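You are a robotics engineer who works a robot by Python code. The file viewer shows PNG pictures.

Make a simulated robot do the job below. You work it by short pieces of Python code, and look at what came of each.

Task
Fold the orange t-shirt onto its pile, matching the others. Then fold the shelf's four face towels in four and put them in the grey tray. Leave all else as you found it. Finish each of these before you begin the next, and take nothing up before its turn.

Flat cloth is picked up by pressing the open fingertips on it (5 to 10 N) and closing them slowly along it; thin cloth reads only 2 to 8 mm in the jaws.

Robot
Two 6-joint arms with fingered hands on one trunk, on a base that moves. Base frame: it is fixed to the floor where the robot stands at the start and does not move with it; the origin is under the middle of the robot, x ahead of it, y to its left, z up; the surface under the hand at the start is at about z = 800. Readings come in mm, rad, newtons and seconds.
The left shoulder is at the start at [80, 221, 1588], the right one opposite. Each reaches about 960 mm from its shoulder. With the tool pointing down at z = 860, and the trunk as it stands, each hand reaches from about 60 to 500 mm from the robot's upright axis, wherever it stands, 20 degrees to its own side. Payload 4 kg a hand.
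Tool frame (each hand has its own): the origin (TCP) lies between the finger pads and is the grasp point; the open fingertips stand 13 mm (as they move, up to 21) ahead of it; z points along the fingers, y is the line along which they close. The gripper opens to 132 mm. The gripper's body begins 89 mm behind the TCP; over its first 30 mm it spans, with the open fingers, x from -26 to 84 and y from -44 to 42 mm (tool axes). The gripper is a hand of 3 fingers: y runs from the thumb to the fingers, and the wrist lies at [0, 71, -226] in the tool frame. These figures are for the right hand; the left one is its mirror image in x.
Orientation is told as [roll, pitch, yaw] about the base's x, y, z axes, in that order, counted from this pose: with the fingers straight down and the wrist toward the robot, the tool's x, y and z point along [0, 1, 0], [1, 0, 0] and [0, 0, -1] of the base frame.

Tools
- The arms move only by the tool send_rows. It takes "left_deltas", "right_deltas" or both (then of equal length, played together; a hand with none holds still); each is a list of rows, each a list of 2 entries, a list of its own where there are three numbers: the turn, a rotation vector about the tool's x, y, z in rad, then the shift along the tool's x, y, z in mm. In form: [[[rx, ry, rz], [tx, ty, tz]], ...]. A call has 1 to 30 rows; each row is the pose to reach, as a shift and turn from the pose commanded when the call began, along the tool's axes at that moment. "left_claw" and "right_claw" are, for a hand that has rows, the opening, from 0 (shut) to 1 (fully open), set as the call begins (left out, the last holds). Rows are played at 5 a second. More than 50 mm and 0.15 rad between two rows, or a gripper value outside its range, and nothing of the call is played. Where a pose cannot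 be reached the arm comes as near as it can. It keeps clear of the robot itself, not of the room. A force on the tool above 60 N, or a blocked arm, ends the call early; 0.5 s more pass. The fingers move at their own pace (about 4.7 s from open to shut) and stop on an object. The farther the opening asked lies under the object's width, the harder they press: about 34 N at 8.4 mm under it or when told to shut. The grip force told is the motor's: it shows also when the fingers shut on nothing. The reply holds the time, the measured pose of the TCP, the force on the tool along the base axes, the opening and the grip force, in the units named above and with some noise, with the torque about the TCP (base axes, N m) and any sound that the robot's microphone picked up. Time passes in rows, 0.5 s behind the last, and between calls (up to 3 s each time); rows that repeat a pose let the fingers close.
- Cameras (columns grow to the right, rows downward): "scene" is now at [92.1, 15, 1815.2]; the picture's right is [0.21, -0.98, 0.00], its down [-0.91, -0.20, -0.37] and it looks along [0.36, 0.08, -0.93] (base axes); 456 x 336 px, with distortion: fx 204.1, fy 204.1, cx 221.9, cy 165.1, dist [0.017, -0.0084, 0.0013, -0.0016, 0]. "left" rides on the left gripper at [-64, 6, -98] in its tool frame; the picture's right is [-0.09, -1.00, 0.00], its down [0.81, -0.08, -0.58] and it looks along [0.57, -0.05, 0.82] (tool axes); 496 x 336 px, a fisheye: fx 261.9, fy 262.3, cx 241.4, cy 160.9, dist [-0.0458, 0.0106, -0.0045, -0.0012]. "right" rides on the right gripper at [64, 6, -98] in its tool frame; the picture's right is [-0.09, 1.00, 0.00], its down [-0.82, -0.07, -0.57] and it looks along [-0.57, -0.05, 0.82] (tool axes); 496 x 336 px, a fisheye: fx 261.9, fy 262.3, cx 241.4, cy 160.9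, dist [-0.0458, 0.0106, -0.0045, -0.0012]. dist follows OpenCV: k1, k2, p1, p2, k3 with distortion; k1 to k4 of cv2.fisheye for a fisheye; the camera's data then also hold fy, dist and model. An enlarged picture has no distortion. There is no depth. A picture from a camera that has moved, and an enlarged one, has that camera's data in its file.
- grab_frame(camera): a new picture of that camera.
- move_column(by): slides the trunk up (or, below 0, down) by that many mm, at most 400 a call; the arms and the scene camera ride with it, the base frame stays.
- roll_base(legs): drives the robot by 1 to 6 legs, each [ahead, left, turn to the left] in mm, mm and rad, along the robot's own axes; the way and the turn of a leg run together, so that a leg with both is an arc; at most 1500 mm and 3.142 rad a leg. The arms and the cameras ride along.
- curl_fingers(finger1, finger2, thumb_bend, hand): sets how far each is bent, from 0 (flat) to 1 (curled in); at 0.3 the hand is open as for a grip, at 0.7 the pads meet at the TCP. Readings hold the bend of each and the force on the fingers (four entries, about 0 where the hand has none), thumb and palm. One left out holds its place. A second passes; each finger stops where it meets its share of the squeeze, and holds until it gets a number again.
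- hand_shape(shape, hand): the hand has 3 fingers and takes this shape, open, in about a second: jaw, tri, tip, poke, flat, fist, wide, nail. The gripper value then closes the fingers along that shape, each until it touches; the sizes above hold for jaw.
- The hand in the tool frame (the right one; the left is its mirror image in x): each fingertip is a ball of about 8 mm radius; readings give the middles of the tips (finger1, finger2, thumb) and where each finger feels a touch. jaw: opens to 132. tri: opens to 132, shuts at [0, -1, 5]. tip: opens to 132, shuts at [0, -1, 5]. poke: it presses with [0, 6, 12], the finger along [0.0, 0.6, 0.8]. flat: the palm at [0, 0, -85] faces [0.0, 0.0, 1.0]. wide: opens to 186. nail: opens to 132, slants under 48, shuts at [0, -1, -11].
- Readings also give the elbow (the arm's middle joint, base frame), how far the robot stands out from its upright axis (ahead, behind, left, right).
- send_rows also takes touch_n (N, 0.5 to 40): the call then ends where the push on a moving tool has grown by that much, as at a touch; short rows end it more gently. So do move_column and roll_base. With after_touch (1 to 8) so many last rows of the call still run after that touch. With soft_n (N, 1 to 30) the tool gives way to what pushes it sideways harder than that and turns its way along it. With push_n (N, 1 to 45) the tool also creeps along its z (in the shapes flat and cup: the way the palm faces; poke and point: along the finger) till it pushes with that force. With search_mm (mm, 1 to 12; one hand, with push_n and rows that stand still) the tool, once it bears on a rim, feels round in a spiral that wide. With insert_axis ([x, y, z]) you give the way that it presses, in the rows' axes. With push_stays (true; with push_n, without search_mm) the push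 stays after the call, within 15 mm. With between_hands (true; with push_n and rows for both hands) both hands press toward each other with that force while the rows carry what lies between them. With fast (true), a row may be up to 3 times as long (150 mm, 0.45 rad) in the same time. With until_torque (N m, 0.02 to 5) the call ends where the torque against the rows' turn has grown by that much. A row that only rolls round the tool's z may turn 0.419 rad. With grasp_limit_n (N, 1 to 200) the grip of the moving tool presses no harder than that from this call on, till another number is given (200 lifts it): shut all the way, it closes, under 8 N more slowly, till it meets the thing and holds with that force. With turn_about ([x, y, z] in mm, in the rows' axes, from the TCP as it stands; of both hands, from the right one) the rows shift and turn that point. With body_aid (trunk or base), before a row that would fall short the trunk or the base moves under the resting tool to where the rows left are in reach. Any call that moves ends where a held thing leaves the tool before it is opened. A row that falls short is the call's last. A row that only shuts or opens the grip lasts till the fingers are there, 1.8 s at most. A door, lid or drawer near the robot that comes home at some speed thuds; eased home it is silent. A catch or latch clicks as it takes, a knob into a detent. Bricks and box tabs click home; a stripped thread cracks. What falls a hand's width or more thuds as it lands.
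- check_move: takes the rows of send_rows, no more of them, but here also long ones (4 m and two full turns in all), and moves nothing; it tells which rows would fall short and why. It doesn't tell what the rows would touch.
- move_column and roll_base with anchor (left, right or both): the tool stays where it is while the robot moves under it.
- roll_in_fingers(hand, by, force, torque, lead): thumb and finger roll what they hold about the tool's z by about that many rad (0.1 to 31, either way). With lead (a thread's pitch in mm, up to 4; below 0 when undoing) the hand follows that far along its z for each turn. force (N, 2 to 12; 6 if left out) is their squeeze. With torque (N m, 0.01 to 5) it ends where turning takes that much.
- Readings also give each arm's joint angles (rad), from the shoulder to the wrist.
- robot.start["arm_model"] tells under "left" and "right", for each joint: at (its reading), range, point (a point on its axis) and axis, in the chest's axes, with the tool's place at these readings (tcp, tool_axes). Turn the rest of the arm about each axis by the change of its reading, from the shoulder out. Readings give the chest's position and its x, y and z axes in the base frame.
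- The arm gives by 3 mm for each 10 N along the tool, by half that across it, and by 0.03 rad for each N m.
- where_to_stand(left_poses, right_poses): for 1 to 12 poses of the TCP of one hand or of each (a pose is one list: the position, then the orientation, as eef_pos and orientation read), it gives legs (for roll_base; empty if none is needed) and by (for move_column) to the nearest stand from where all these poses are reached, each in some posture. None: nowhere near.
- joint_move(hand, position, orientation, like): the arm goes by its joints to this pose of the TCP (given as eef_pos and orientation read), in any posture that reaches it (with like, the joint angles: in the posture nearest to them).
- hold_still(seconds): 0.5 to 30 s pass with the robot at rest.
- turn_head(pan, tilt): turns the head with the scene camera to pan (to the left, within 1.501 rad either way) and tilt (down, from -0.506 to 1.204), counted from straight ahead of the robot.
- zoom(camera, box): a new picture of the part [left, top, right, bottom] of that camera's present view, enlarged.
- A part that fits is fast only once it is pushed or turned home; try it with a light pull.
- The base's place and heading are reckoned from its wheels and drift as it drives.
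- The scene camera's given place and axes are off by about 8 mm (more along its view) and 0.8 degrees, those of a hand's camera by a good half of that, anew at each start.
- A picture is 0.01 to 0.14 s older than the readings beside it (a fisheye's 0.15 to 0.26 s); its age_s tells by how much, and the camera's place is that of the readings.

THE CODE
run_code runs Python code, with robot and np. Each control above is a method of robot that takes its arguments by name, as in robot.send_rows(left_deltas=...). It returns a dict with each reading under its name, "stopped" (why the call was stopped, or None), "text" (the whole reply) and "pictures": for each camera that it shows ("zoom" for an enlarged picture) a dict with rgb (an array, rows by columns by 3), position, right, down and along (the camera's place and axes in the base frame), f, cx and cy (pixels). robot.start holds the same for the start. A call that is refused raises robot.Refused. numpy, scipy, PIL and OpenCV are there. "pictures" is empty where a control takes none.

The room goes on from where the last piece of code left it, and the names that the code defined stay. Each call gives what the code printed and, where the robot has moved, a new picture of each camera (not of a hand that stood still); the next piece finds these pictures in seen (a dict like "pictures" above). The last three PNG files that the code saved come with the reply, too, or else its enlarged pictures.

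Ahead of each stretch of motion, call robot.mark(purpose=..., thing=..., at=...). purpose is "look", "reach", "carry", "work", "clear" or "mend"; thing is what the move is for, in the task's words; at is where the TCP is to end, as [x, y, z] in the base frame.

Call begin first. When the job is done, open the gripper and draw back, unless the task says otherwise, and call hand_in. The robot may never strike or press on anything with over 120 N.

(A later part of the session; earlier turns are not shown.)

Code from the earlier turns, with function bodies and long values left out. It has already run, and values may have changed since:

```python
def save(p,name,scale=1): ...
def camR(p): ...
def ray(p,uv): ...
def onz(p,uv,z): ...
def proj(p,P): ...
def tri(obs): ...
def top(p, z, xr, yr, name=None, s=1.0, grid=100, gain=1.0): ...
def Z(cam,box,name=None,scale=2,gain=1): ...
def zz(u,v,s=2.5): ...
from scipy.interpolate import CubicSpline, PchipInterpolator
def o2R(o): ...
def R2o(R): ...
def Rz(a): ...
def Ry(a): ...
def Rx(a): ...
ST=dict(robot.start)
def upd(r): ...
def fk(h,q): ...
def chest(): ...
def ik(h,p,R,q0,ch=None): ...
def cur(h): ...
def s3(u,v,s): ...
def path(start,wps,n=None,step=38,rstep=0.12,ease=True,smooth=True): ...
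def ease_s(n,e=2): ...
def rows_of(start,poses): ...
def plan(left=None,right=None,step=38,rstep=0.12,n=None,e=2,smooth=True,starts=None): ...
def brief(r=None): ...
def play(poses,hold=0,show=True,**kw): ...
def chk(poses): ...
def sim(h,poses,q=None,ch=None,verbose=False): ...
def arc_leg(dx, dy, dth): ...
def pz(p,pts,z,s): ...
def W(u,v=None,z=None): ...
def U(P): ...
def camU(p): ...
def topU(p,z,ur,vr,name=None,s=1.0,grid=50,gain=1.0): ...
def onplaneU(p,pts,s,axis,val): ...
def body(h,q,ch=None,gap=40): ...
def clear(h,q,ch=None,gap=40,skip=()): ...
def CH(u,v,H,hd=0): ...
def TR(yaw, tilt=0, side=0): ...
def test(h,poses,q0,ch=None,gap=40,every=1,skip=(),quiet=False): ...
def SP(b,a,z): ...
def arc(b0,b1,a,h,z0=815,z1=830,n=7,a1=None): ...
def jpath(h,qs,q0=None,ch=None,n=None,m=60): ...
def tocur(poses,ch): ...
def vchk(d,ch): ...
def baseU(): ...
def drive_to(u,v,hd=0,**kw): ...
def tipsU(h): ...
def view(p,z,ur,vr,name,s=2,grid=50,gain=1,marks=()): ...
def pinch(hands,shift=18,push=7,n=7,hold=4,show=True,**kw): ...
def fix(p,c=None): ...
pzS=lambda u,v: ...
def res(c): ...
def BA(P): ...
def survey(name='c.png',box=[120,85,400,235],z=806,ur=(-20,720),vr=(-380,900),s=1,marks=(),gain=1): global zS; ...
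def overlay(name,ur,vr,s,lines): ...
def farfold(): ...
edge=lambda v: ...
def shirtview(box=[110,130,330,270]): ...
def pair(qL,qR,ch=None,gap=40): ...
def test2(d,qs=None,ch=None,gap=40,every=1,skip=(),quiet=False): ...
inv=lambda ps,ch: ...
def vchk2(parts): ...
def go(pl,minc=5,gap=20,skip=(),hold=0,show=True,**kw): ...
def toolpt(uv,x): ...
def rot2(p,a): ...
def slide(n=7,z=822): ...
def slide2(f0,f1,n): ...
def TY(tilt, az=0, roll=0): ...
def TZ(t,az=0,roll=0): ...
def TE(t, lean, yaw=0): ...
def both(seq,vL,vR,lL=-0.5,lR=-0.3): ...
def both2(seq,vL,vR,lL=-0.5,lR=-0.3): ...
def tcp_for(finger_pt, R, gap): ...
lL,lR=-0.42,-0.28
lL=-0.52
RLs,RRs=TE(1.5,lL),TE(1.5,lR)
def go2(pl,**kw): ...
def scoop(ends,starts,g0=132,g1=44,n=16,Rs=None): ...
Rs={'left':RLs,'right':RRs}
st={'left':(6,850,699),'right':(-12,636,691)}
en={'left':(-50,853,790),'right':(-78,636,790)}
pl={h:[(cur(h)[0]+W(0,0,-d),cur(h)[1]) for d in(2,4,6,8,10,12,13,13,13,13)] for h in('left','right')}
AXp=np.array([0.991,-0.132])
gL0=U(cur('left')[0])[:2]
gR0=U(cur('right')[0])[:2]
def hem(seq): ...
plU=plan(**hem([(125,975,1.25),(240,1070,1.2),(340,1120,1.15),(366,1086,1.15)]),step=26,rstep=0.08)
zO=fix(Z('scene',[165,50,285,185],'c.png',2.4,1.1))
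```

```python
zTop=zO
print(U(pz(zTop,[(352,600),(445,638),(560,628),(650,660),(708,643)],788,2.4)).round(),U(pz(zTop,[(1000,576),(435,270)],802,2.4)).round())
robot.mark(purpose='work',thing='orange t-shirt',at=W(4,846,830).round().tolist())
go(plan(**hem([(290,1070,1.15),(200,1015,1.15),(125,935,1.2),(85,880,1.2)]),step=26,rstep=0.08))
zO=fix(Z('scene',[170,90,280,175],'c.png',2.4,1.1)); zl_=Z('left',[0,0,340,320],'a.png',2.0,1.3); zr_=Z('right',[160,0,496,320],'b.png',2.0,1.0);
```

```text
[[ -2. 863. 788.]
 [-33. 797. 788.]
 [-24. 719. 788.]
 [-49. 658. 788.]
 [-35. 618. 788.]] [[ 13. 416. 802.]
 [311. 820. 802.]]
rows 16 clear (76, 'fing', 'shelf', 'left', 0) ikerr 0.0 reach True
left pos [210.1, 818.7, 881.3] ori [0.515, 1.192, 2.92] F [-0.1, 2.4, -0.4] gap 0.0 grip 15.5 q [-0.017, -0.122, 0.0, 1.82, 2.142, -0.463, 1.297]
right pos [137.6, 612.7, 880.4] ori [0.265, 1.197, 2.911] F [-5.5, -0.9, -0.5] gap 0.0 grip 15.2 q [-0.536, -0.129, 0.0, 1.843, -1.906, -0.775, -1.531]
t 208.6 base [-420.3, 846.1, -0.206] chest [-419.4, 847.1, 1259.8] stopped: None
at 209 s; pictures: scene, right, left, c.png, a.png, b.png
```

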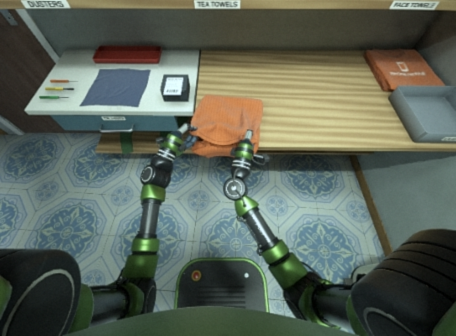

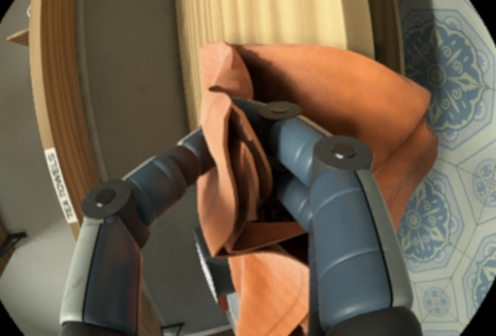

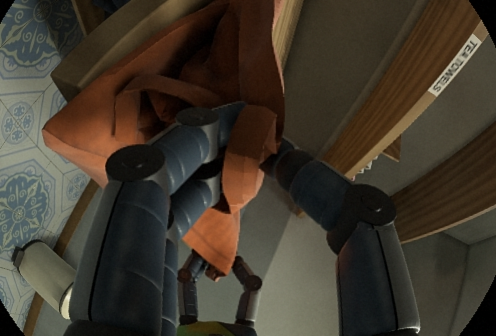

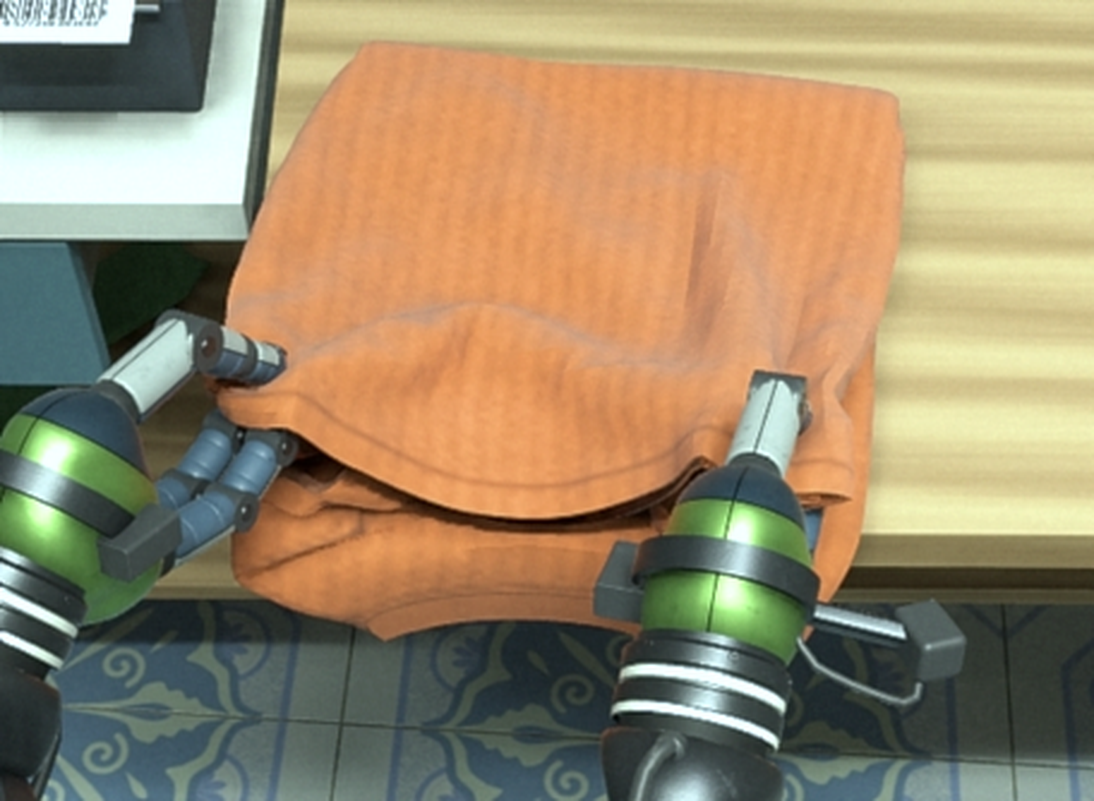

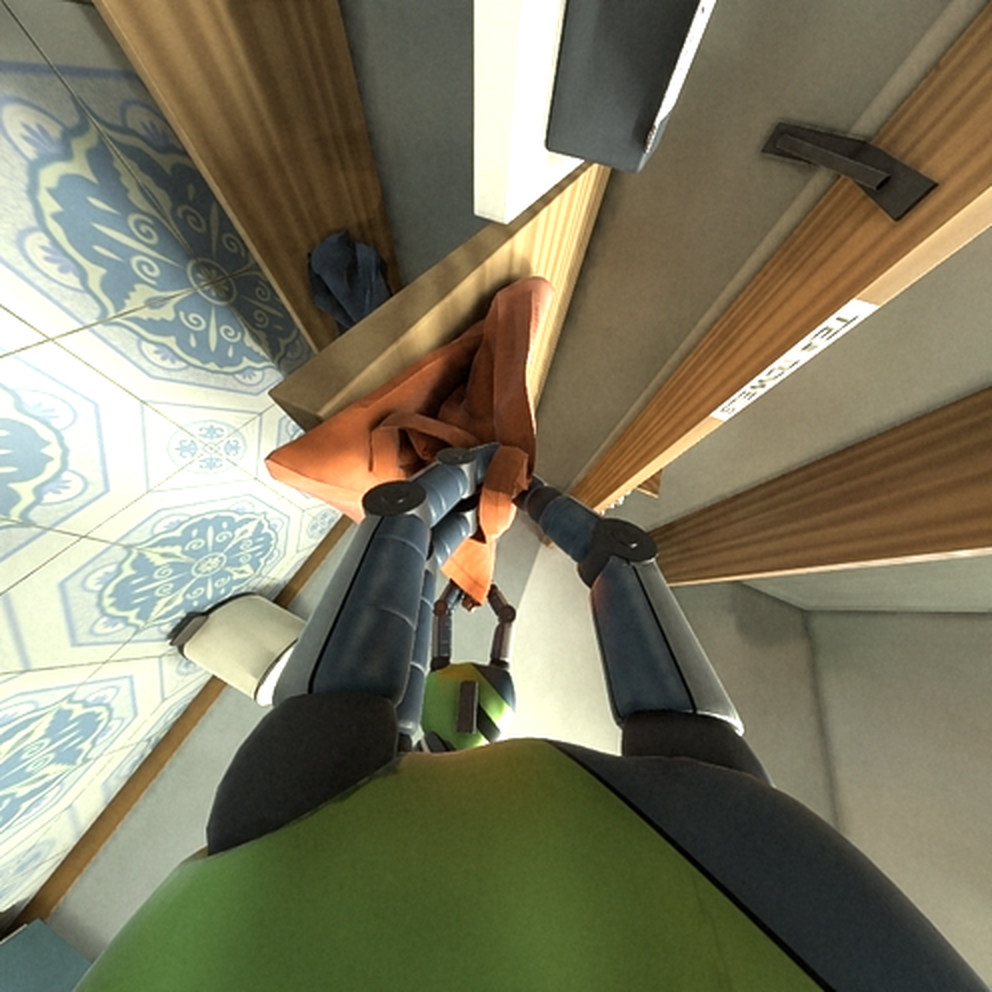

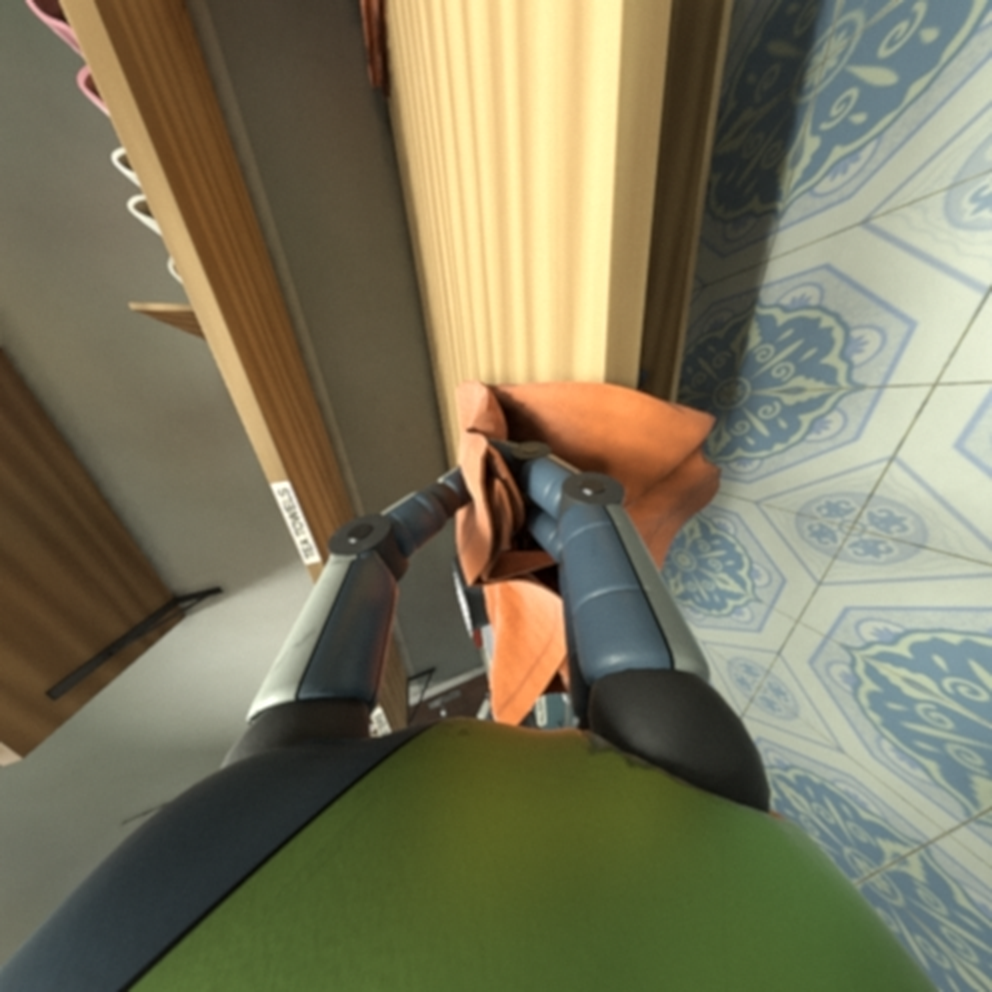

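```python
for n,obs in [('L corner',[(zO,s3(237,582,2.4)),(zl_,s3(267,462,2))]),('R corner',[(zTop,s3(708,643,2.4)),(zr_,s3(713,418,2))]),('R tip',[(zTop,s3(650,660,2.4)),(zr_,s3(719,480,2))])]:
    X,e=tri(obs); print(n,U(X).round(),np.round(e,1))
print('fold',U(pz(zO,[(365,43),(898,97)],815,2.4)).round())
print(U(cur('left')[0]).round(),U(cur('right')[0]).round())
```

```text
L corner [-10. 862. 794.] [0.5 0.5]
R corner [ -0. 608. 730.] [1.5 1.5]
R tip [ -7. 650. 718.] [0.1 0.2]
fold [[303. 821. 815.]
 [268. 555. 815.]]
[ 31. 845. 881.] [  4. 628. 880.]
at 209 s; pictures: none, as the robot has not moved
```

```python
pl=plan(left=[(W(10,847,850),TE(1.25,lL)),(W(-3,848,832),TE(1.3,lL))],right=[(W(-22,632,848),TE(1.25,lR)),(W(-41,635,822),TE(1.3,lR))],step=12)
go(pl,show=False); print(ST['left_wrist_force'],ST['right_wrist_force'])
zO=fix(Z('scene',[170,90,280,175],'a.png',2.4,1.1))
robot.mark(purpose='clear',thing='orange t-shirt',at=W(-65,856,825).round().tolist())
pL,RL=cur('left'); pR,RR=cur('right')
dz=[1,3,6,8,9,8,6,4,2,0,-2]; ds=[0,0,0,1,5,12,21,31,42,52,60]
pl={'left':[(pL+W(*(-AXp*s),z),RL) for z,s in zip(dz,ds)],'right':[(pR+W(*(-AXp*s),z),RR) for z,s in zip(dz,ds)]}
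go2(pl,left_claw=0.3,right_claw=0.3); print(tipsU('left').round(),tipsU('right').round())
zO=fix(Z('scene',[170,90,280,175],'c.png',2.4,1.1)); zl_=Z('left',[60,0,400,320],'b.png',2.0,1.3)
```

```text
rows 9 clear (88, 'flange', 'table', 'left', 5) ikerr 0.0 reach True
[0.0, 2.8, -0.2] [-5.1, -0.2, -0.5]
rows 11 clear (88, 'cam', 'table', 'left', 0) ikerr 0.0 reach True
left pos [122.2, 849.3, 830.2] ori [0.515, 1.304, 2.927] F [-0.2, 2.4, -0.7] gap 39.1 grip 0.1 q [0.021, -0.344, 0.0, 1.791, 2.503, -0.738, 0.867]
right pos [39.3, 649.6, 819.3] ori [0.283, 1.302, 2.925] F [-5.1, -0.8, -0.8] gap 39.6 grip 0.1 q [-0.792, -0.295, 0.0, 1.738, -2.122, -1.161, -1.286]
t 214.3 base [-420.3, 846.1, -0.206] chest [-420.3, 847.2, 1259.8] stopped: None
[[-59. 864. 801.]
 [-70. 842. 804.]
 [-52. 854. 857.]] [[-107.  630.  792.]
 [ -99.  653.  790.]
 [ -89.  642.  845.]]
at 215 s; pictures: scene, right, left, a.png, c.png, b.png
```

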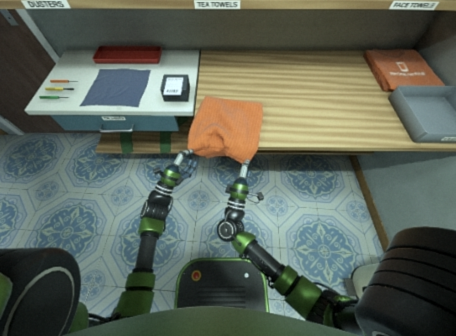

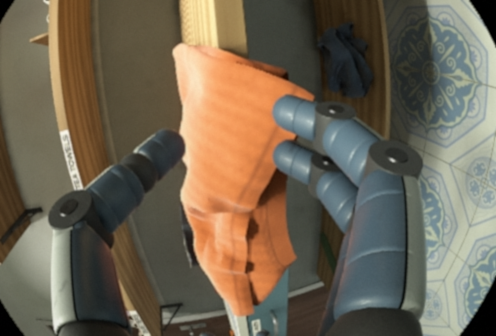

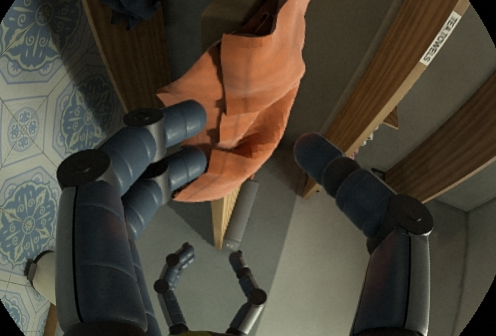

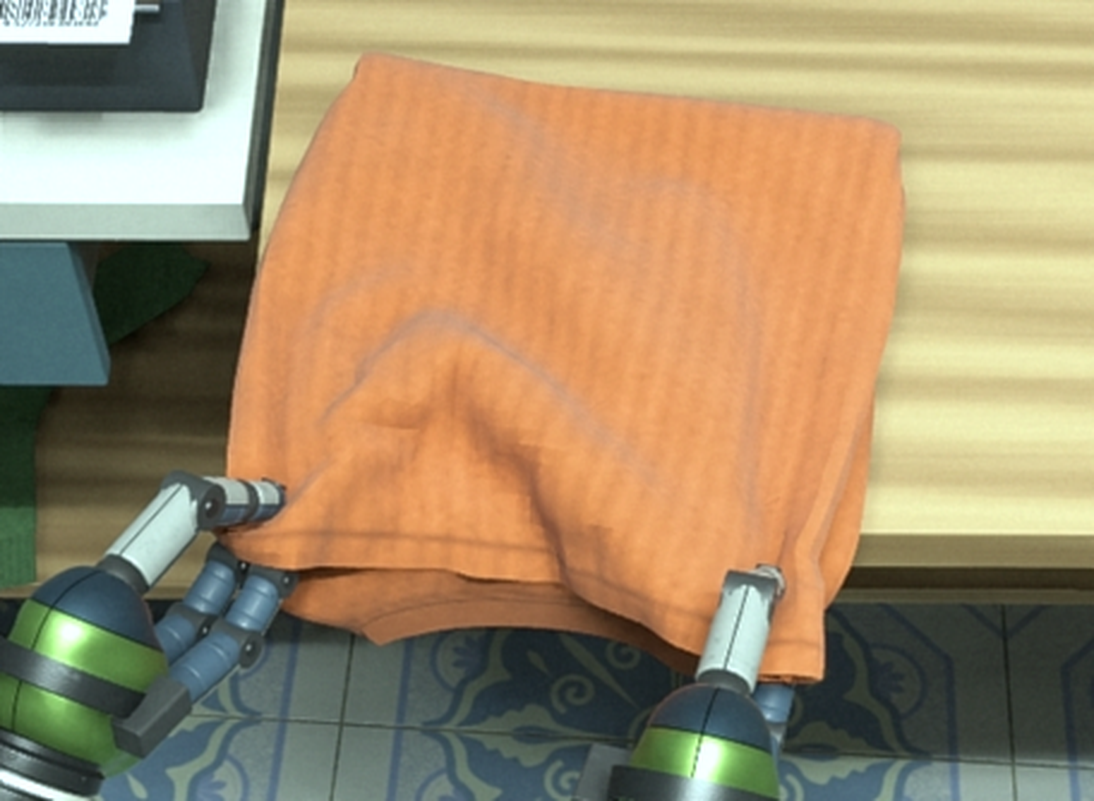

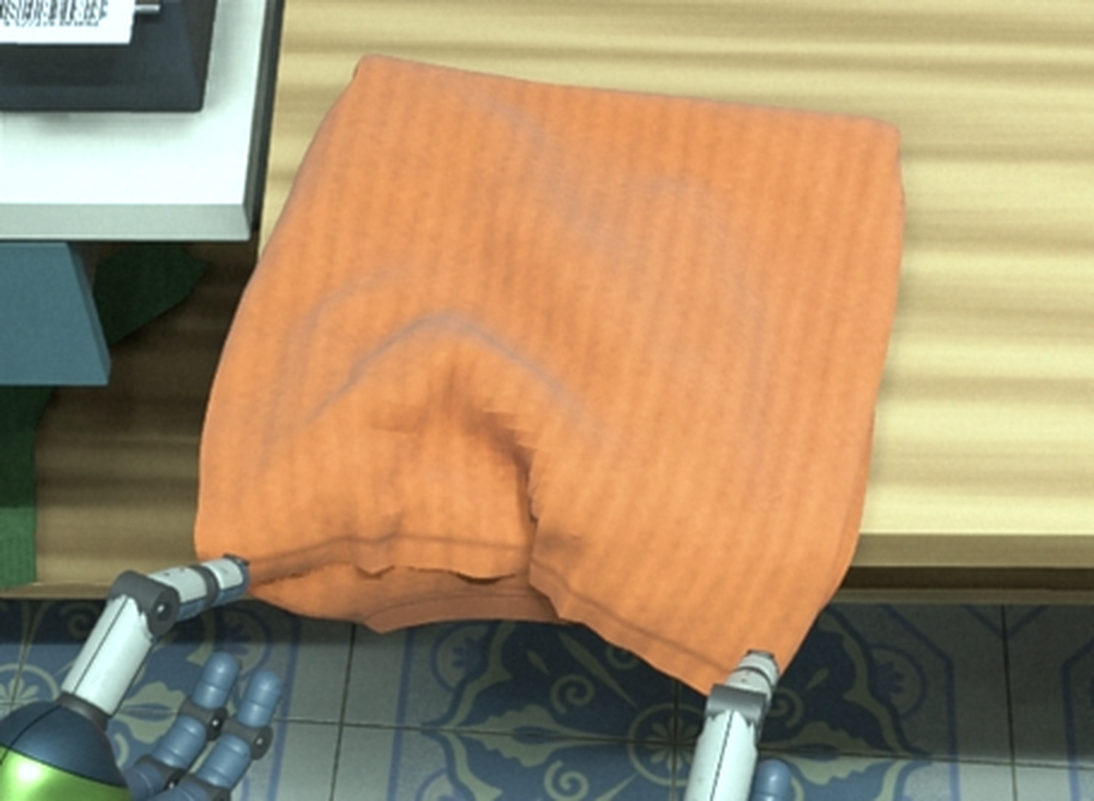

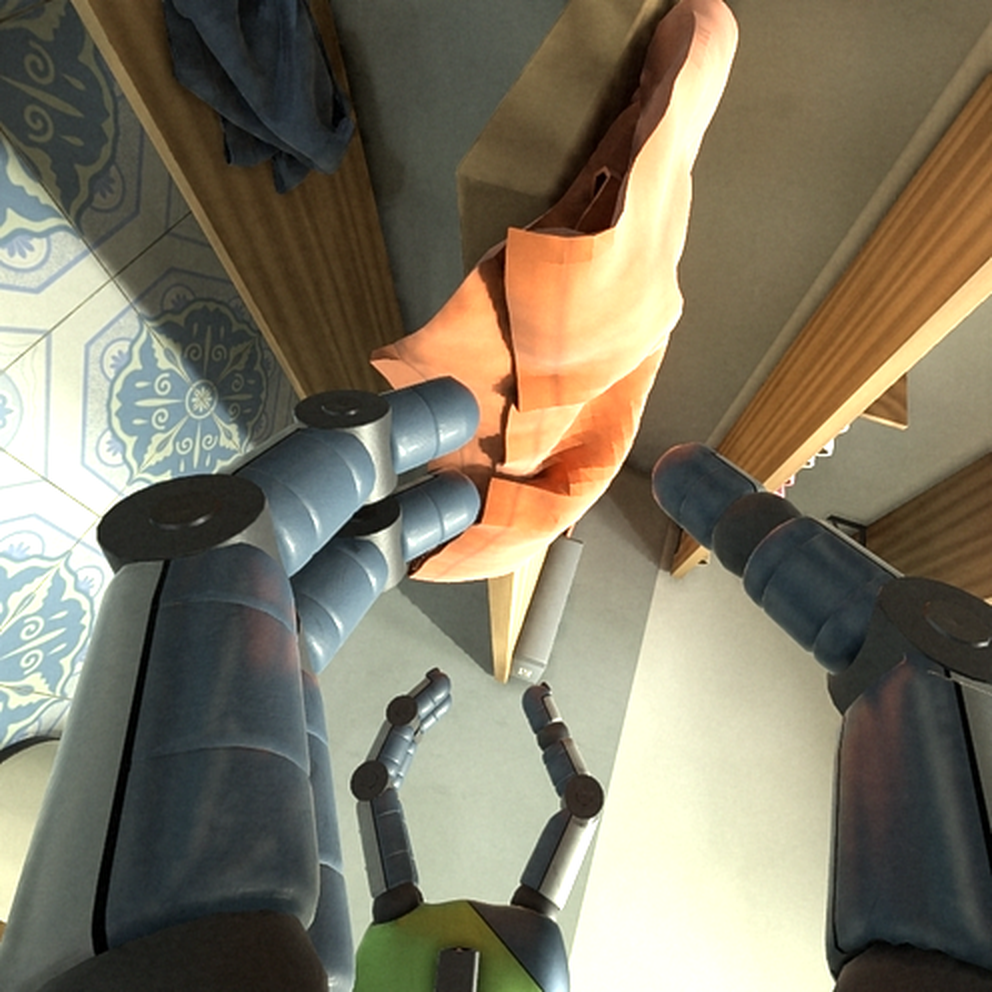

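```python
zr_=Z('right',[120,20,400,336],'a.png',2.0,1.0)
for n,obs in [('hem L corner',[(zO,s3(197,553,2.4)),(zl_,s3(508,229,2))]),('L tip',[(zO,s3(380,632,2.4)),(zl_,s3(371,360,2))]),('hem mid crease',[(zO,s3(530,577,2.4)),(zl_,s3(498,472,2))]),('hem L2',[(zO,s3(362,567,2.4)),(zl_,s3(519,410,2))])]:
    X,e=tri(obs); print(n,U(X).round(),np.round(e,1))
for n,obs in [('L tip',[(zl_,s3(371,360,2)),(seen['right'],(296,260))]),('hem L',[(zl_,s3(508,229,2)),(seen['right'],(250,315))]),('hem R',[(zl_,s3(410,578,2)),(seen['right'],(316,96))])]:
    X,e=tri(obs); print(n,U(X).round(),np.round(e,1))
print('table edge',onplaneU(seen['right'],[[214,10],[218,40]],1,2,800).round())
print('fold',U(pz(zO,[(365,56),(898,125)],812,2.4)).round())
```

```text
hem L corner [ -5. 877. 803.] [3.8 3.8]
L tip [ -7. 803. 747.] [1. 1.]
hem mid crease [ -4. 736. 794.] [2. 2.]
hem L2 [-11. 807. 807.] [0.3 0.3]
L tip [ -8. 804. 748.] [0.5 0.5]
hem L [-11. 878. 804.] [2.4 2.4]
hem R [-43. 627. 747.] [0.4 0.4]
table edge [[ 50. 538. 800.]
 [ 42. 572. 800.]]
fold [[297. 821. 812.]
 [252. 555. 812.]]
at 216 s; pictures: a.png
```

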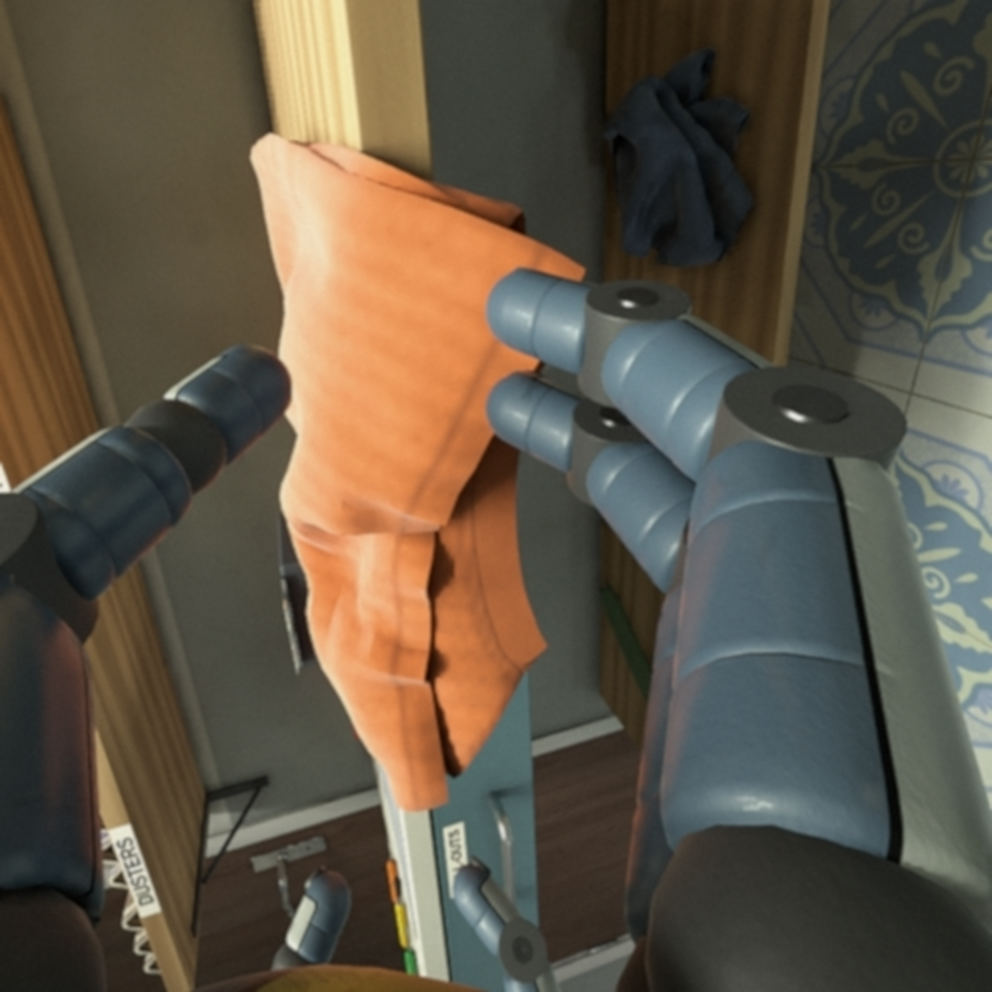

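```python
robot.mark(purpose='reach',thing='orange t-shirt',at=W(45,838,760).round().tolist())
st={'left':(34,838,692),'right':(6,637,697)}
pl=plan(left=[(W(-85,858,800),TE(1.45,lL)),(tcp_for(W(-70,852,702),RLs,132),RLs),(tcp_for(W(0,842,700),RLs,132),RLs),(tcp_for(W(*st['left']),RLs,132),RLs)],
        right=[(W(-110,645,798),TE(1.45,lR)),(tcp_for(W(-90,645,699),RRs,132),RRs),(tcp_for(W(-30,640,697),RRs,132),RRs),(tcp_for(W(*st['right']),RRs,132),RRs)],n=26,step=10,rstep=0.03)
for i in(8,12,14,16,20): print(i,U(pl['left'][i][0]).round(),U(pl['right'][i][0]).round())
go2(pl,gap=132,left_claw=1.0,right_claw=1.0,show=False); print(tipsU('left').round(),tipsU('right').round())
p,R=cur('left'); r=play({'left':[(p+W(0,0,-d),R) for d in np.arange(4,30,4)]},touch_n=4); print(tipsU('left').round())
```

```text
8 [-81. 857. 788.] [-107.  645.  790.]
12 [-58. 853. 775.] [-84. 646. 773.]
14 [-43. 850. 775.] [-70. 646. 772.]
16 [-27. 848. 775.] [-54. 644. 771.]
20 [  5. 844. 774.] [-23. 641. 771.]
rows 26 clear (40, 'flange', 'table', 'left', 25) ikerr 0.0 reach True
[[ 39. 848. 692.]
 [ 28. 828. 691.]
 [ 44. 838. 840.]] [[  3. 626. 698.]
 [ 11. 649. 698.]
 [ 16. 638. 846.]]
left pos [213.7, 813.6, 752.7] ori [0.525, 1.501, 2.932] F [-1.6, 2.6, 3.3] gap 131.8 grip 0.0 q [-0.028, 0.066, 0.0, 1.025, 2.737, -1.204, 0.492]
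right pos [143.0, 622.4, 771.1] ori [0.288, 1.504, 2.937] F [-5.7, -0.6, -1.2] gap 132.0 grip 0.0 q [-0.545, 0.026, 0.0, 1.138, -2.487, -1.295, -0.791]
t 223.2 base [-420.3, 846.1, -0.206] chest [-419.5, 847.2, 1259.8] stopped: stopped in row 6 (left hand): the force on the tool changed by as much as was asked; the commanded pose now lies on the row's line, as far along as the tool got
[[ 40. 849. 679.]
 [ 28. 828. 678.]
 [ 44. 838. 828.]]
at 223 s; pictures: scene, right, left
```

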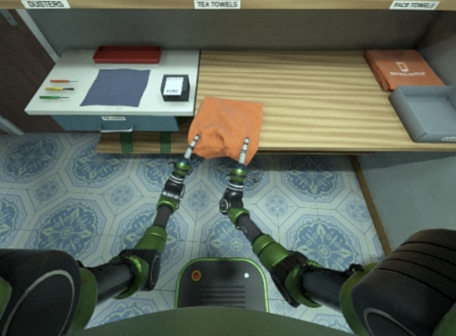

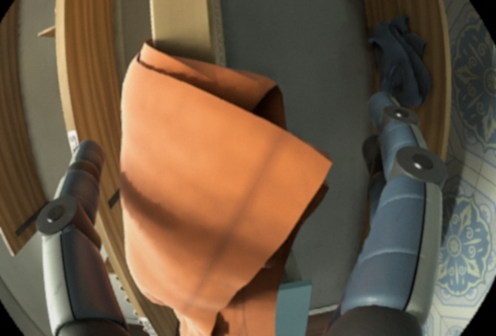

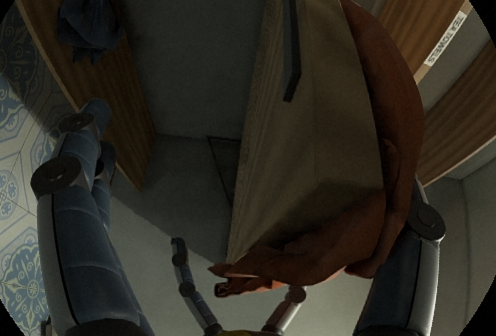

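```python
pL=Z('left',[0,0,496,336],'a.png',2)
pR=Z('right',[0,0,496,336],'b.png',2)
pS=robot.grab_frame(camera='scene'); upd(pS); save(pS['pictures']['scene'],'c.png',2)
print(tipsU('left'),tipsU('right'))
```

```text
[[ 39.69217457 848.62688666 678.70350439]
 [ 28.30522695 828.47579354 677.80302136]
 [ 43.84420116 838.32913166 827.98128879]] [[  3.23099641 625.79485345 697.09006247]
 [ 10.87443357 648.8907924  697.16403768]
 [ 15.84022492 637.91897142 845.17028775]]
at 223 s; pictures: a.png, b.png, c.png
```

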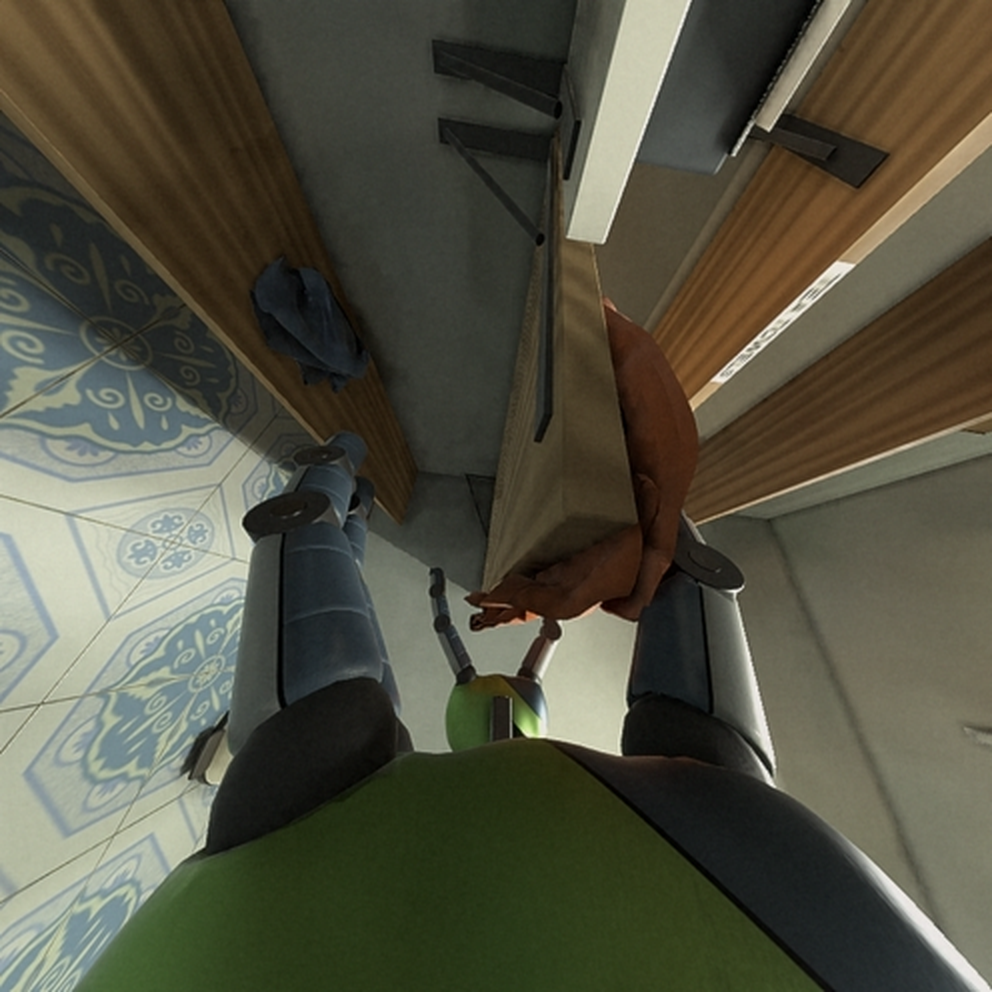

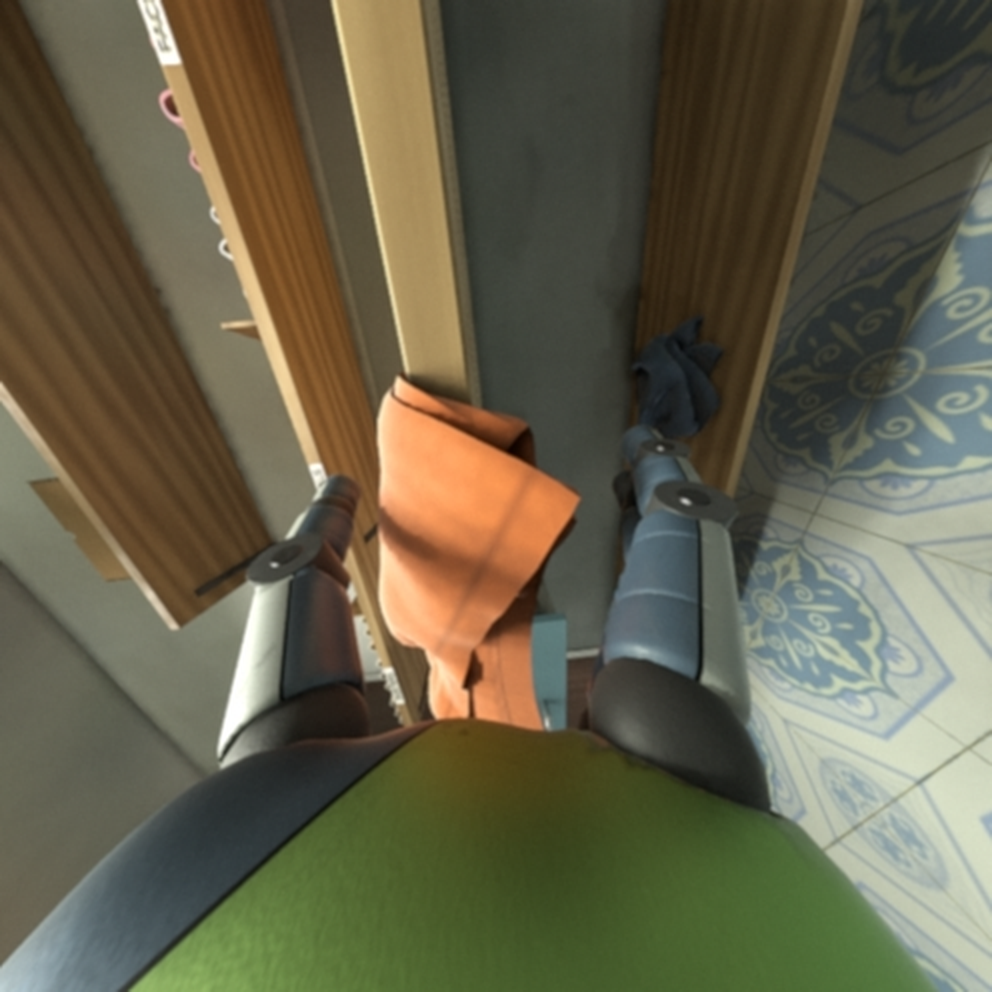

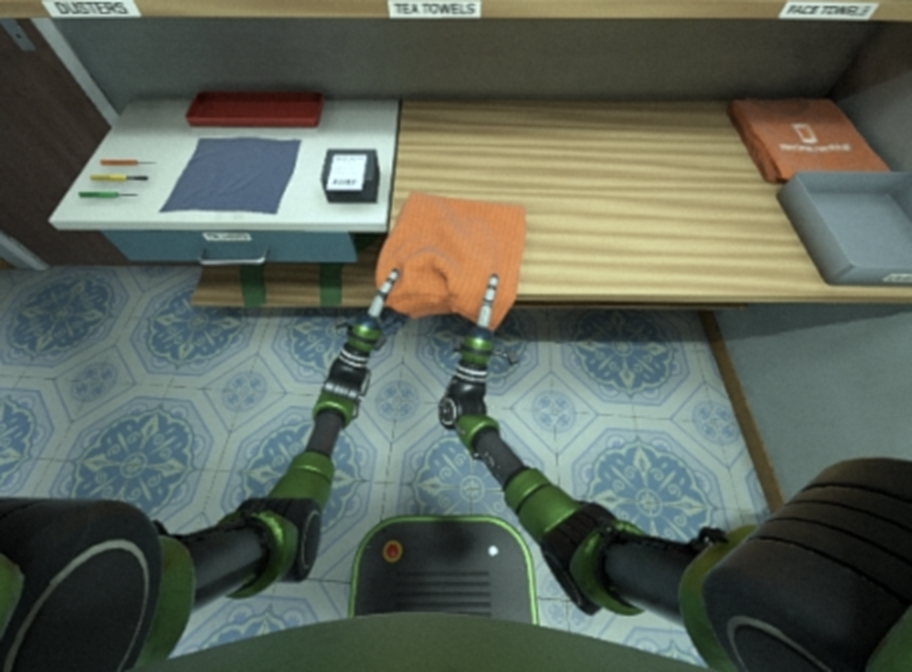

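```python
zS=fix(Z('scene',[175,85,280,175],'a.png',2))
view(zS,822,(-80,350),(520,920),'b.png',2,50)
zl=Z('left',[230,130,350,250],'c.png',2,gain=2)
print(ST['left_wrist_force'],ST['left_finger forces'],ST['right_wrist_force'])
```

```text
[-1.6, 2.6, 3.3] [0.0, 0.0, 0.1, 0.0, 0.0, 0.1] [-5.7, -0.6, -1.2]
at 223 s; pictures: a.png, b.png, c.png
```

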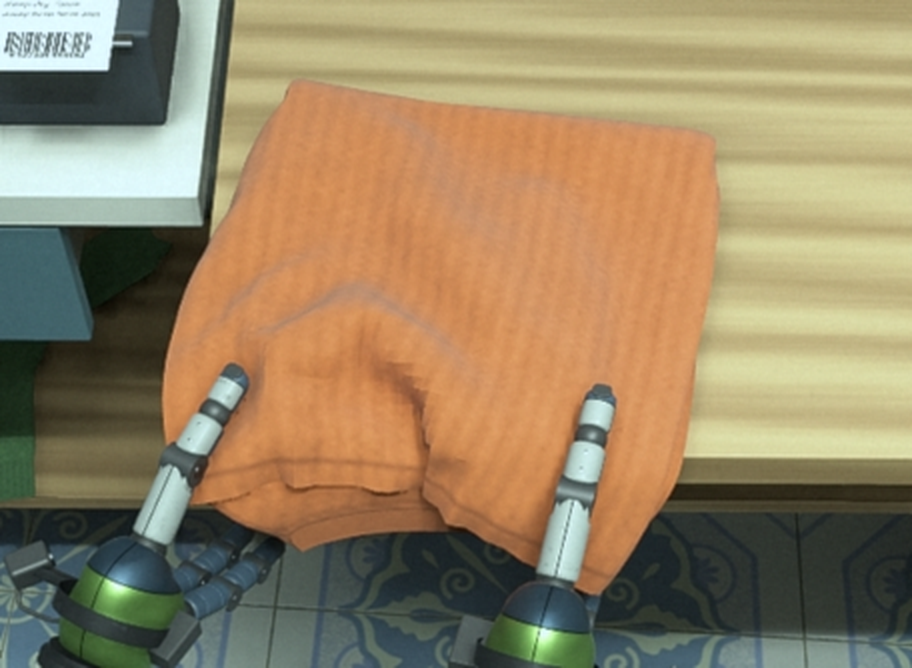

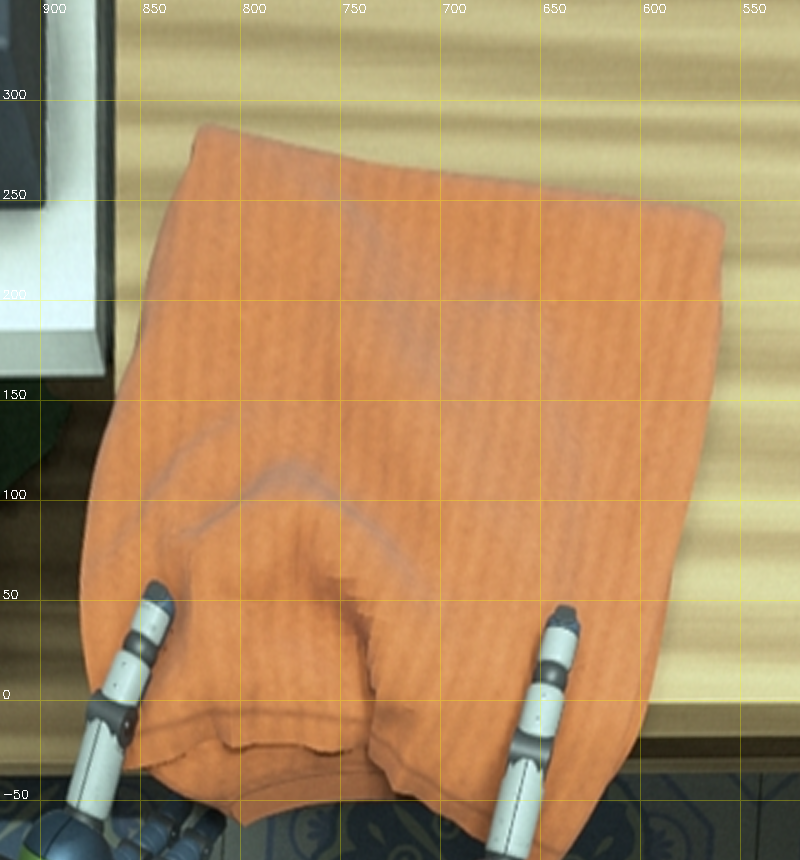

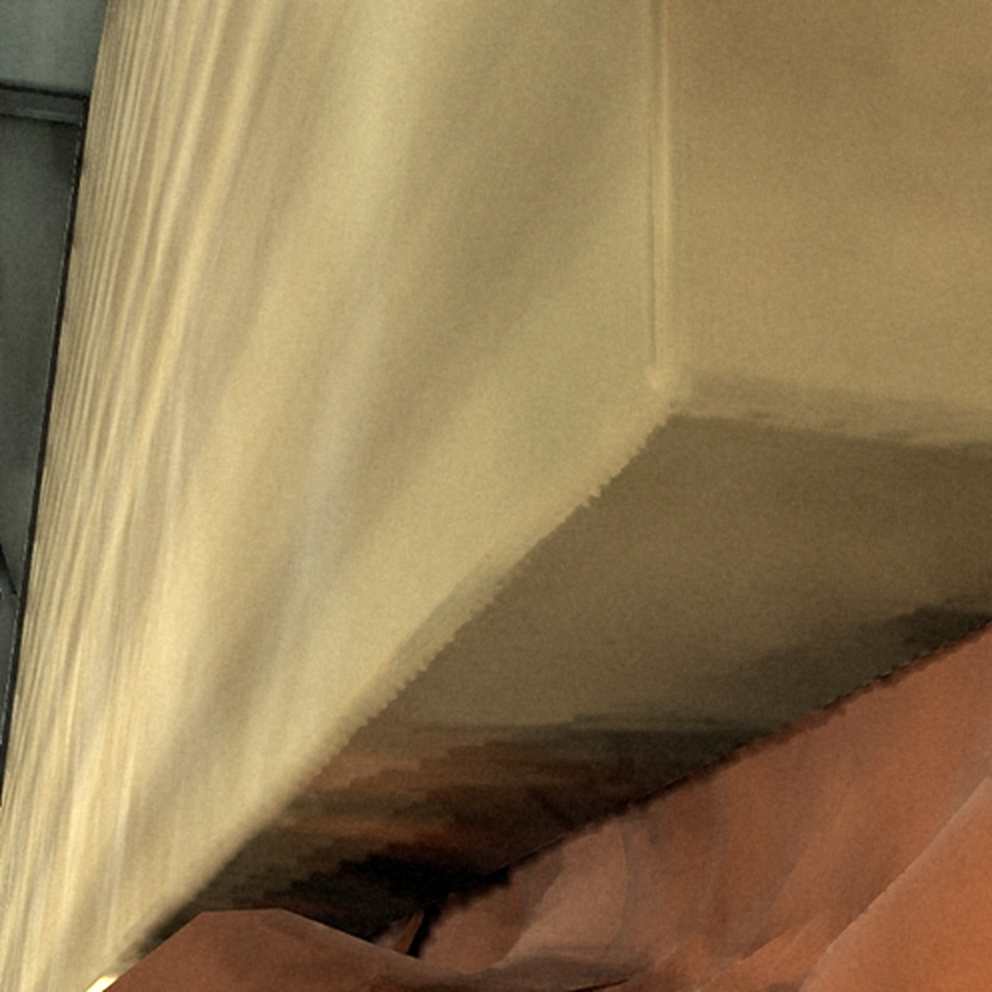

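```python
p,R=cur('left'); x=U(p)
robot.mark(purpose='work',thing='orange t-shirt',at=list(W(x[0]-30,x[1]-3,x[2]-4)))
ps=[(W(x[0],x[1],x[2]-2),R),(W(x[0]-1,x[1],x[2]-4),R)]+[(W(x[0]-d,x[1]-d*0.1,x[2]-4.5),R) for d in (4,9,15,21,26,30)]
r=go2({'left':ps},minc=-50)
print(ST['left_finger forces'],tipsU('left'))
zS=fix(Z('scene',[175,85,280,175],'a.png',2))
view(zS,822,(-80,350),(520,920),'b.png',2,50)
```

```text
rows 8 clear (40, 'flange', 'table', 'left', 0) ikerr 0.0 reach True
left pos [183.2, 817.0, 747.4] ori [0.548, 1.499, 2.953] F [-0.3, 1.5, 0.8] gap 131.8 grip 0.0 q [-0.04, -0.012, 0.0, 1.098, 2.749, -1.204, 0.48]
right pos [142.9, 622.5, 771.1] ori [0.29, 1.504, 2.941] F [-5.7, -0.4, -0.9] gap 132.0 grip 0.0 q [-0.545, 0.024, 0.0, 1.138, -2.487, -1.295, -0.791]
t 225.6 base [-420.3, 846.1, -0.206] chest [-419.4, 847.2, 1259.8] stopped: None
[0.0, 0.1, 0.0, 0.0, 0.1, 0.0] [[  9.03867686 845.31016797 673.38133188]
 [ -2.3891143  825.17978543 672.53676798]
 [ 14.41966342 835.40552968 820.19244564]]
at 226 s; pictures: scene, left, a.png, b.png
```

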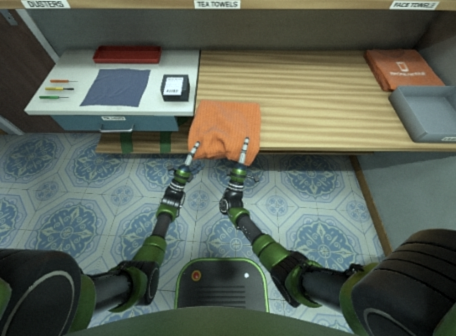

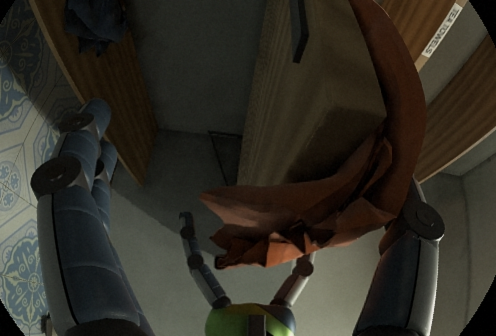

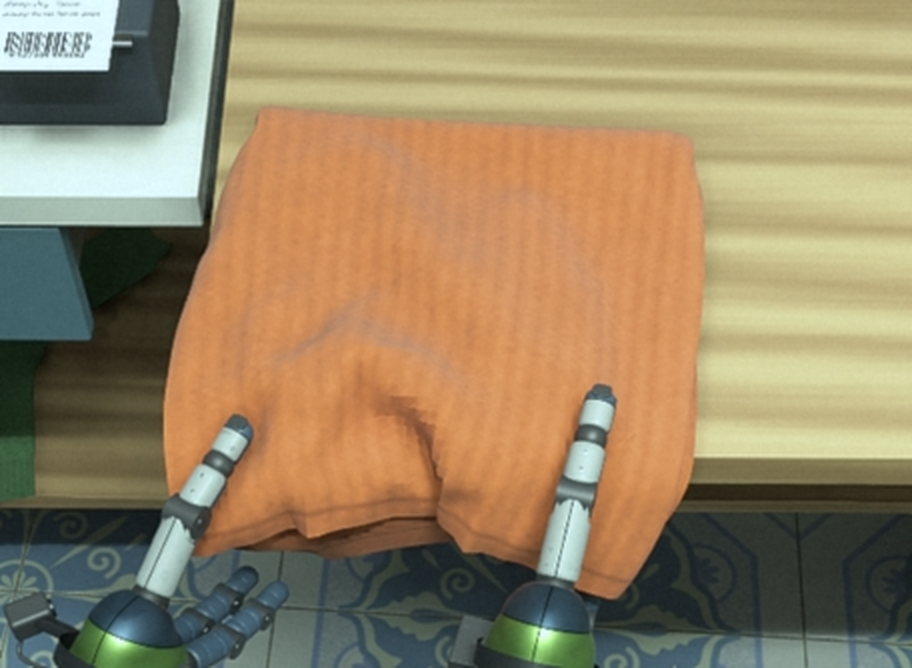

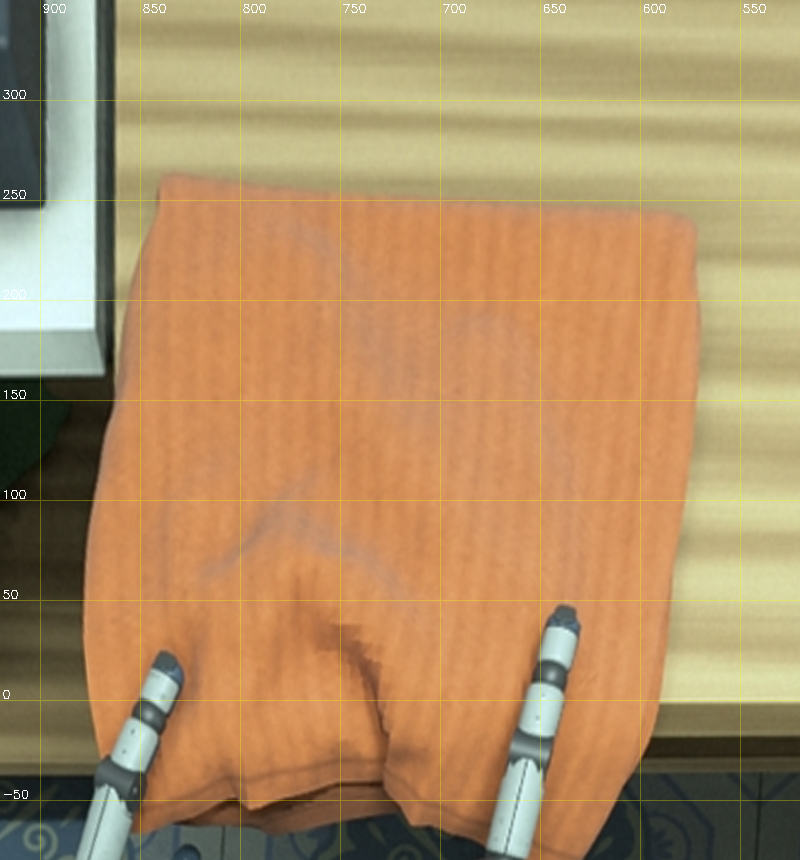

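```python
pl_=seen['left']
zl=Z('left',[150,110,450,336],'a.png',2,gain=2.2)
print({k:v for k,v in zl.items() if k!='rgb'}, np.asarray(zl['rgb']).shape)
print(U(np.array(zl['position'])))
```

```text
{'position': array([153.4, 931. , 745.1]), 'right': array([0.1314, 0.0565, 0.9897]), 'down': array([-0.9657, -0.2183,  0.1406]), 'along': array([ 0.224 , -0.9743,  0.0259]), 'f': 256.5, 'cx': 115.6, 'cy': 122.6, 'age_s': 0.188} (496, 496, 3)
[-48.75827688 942.29251851 745.1       ]
at 229 s; pictures: a.png
```

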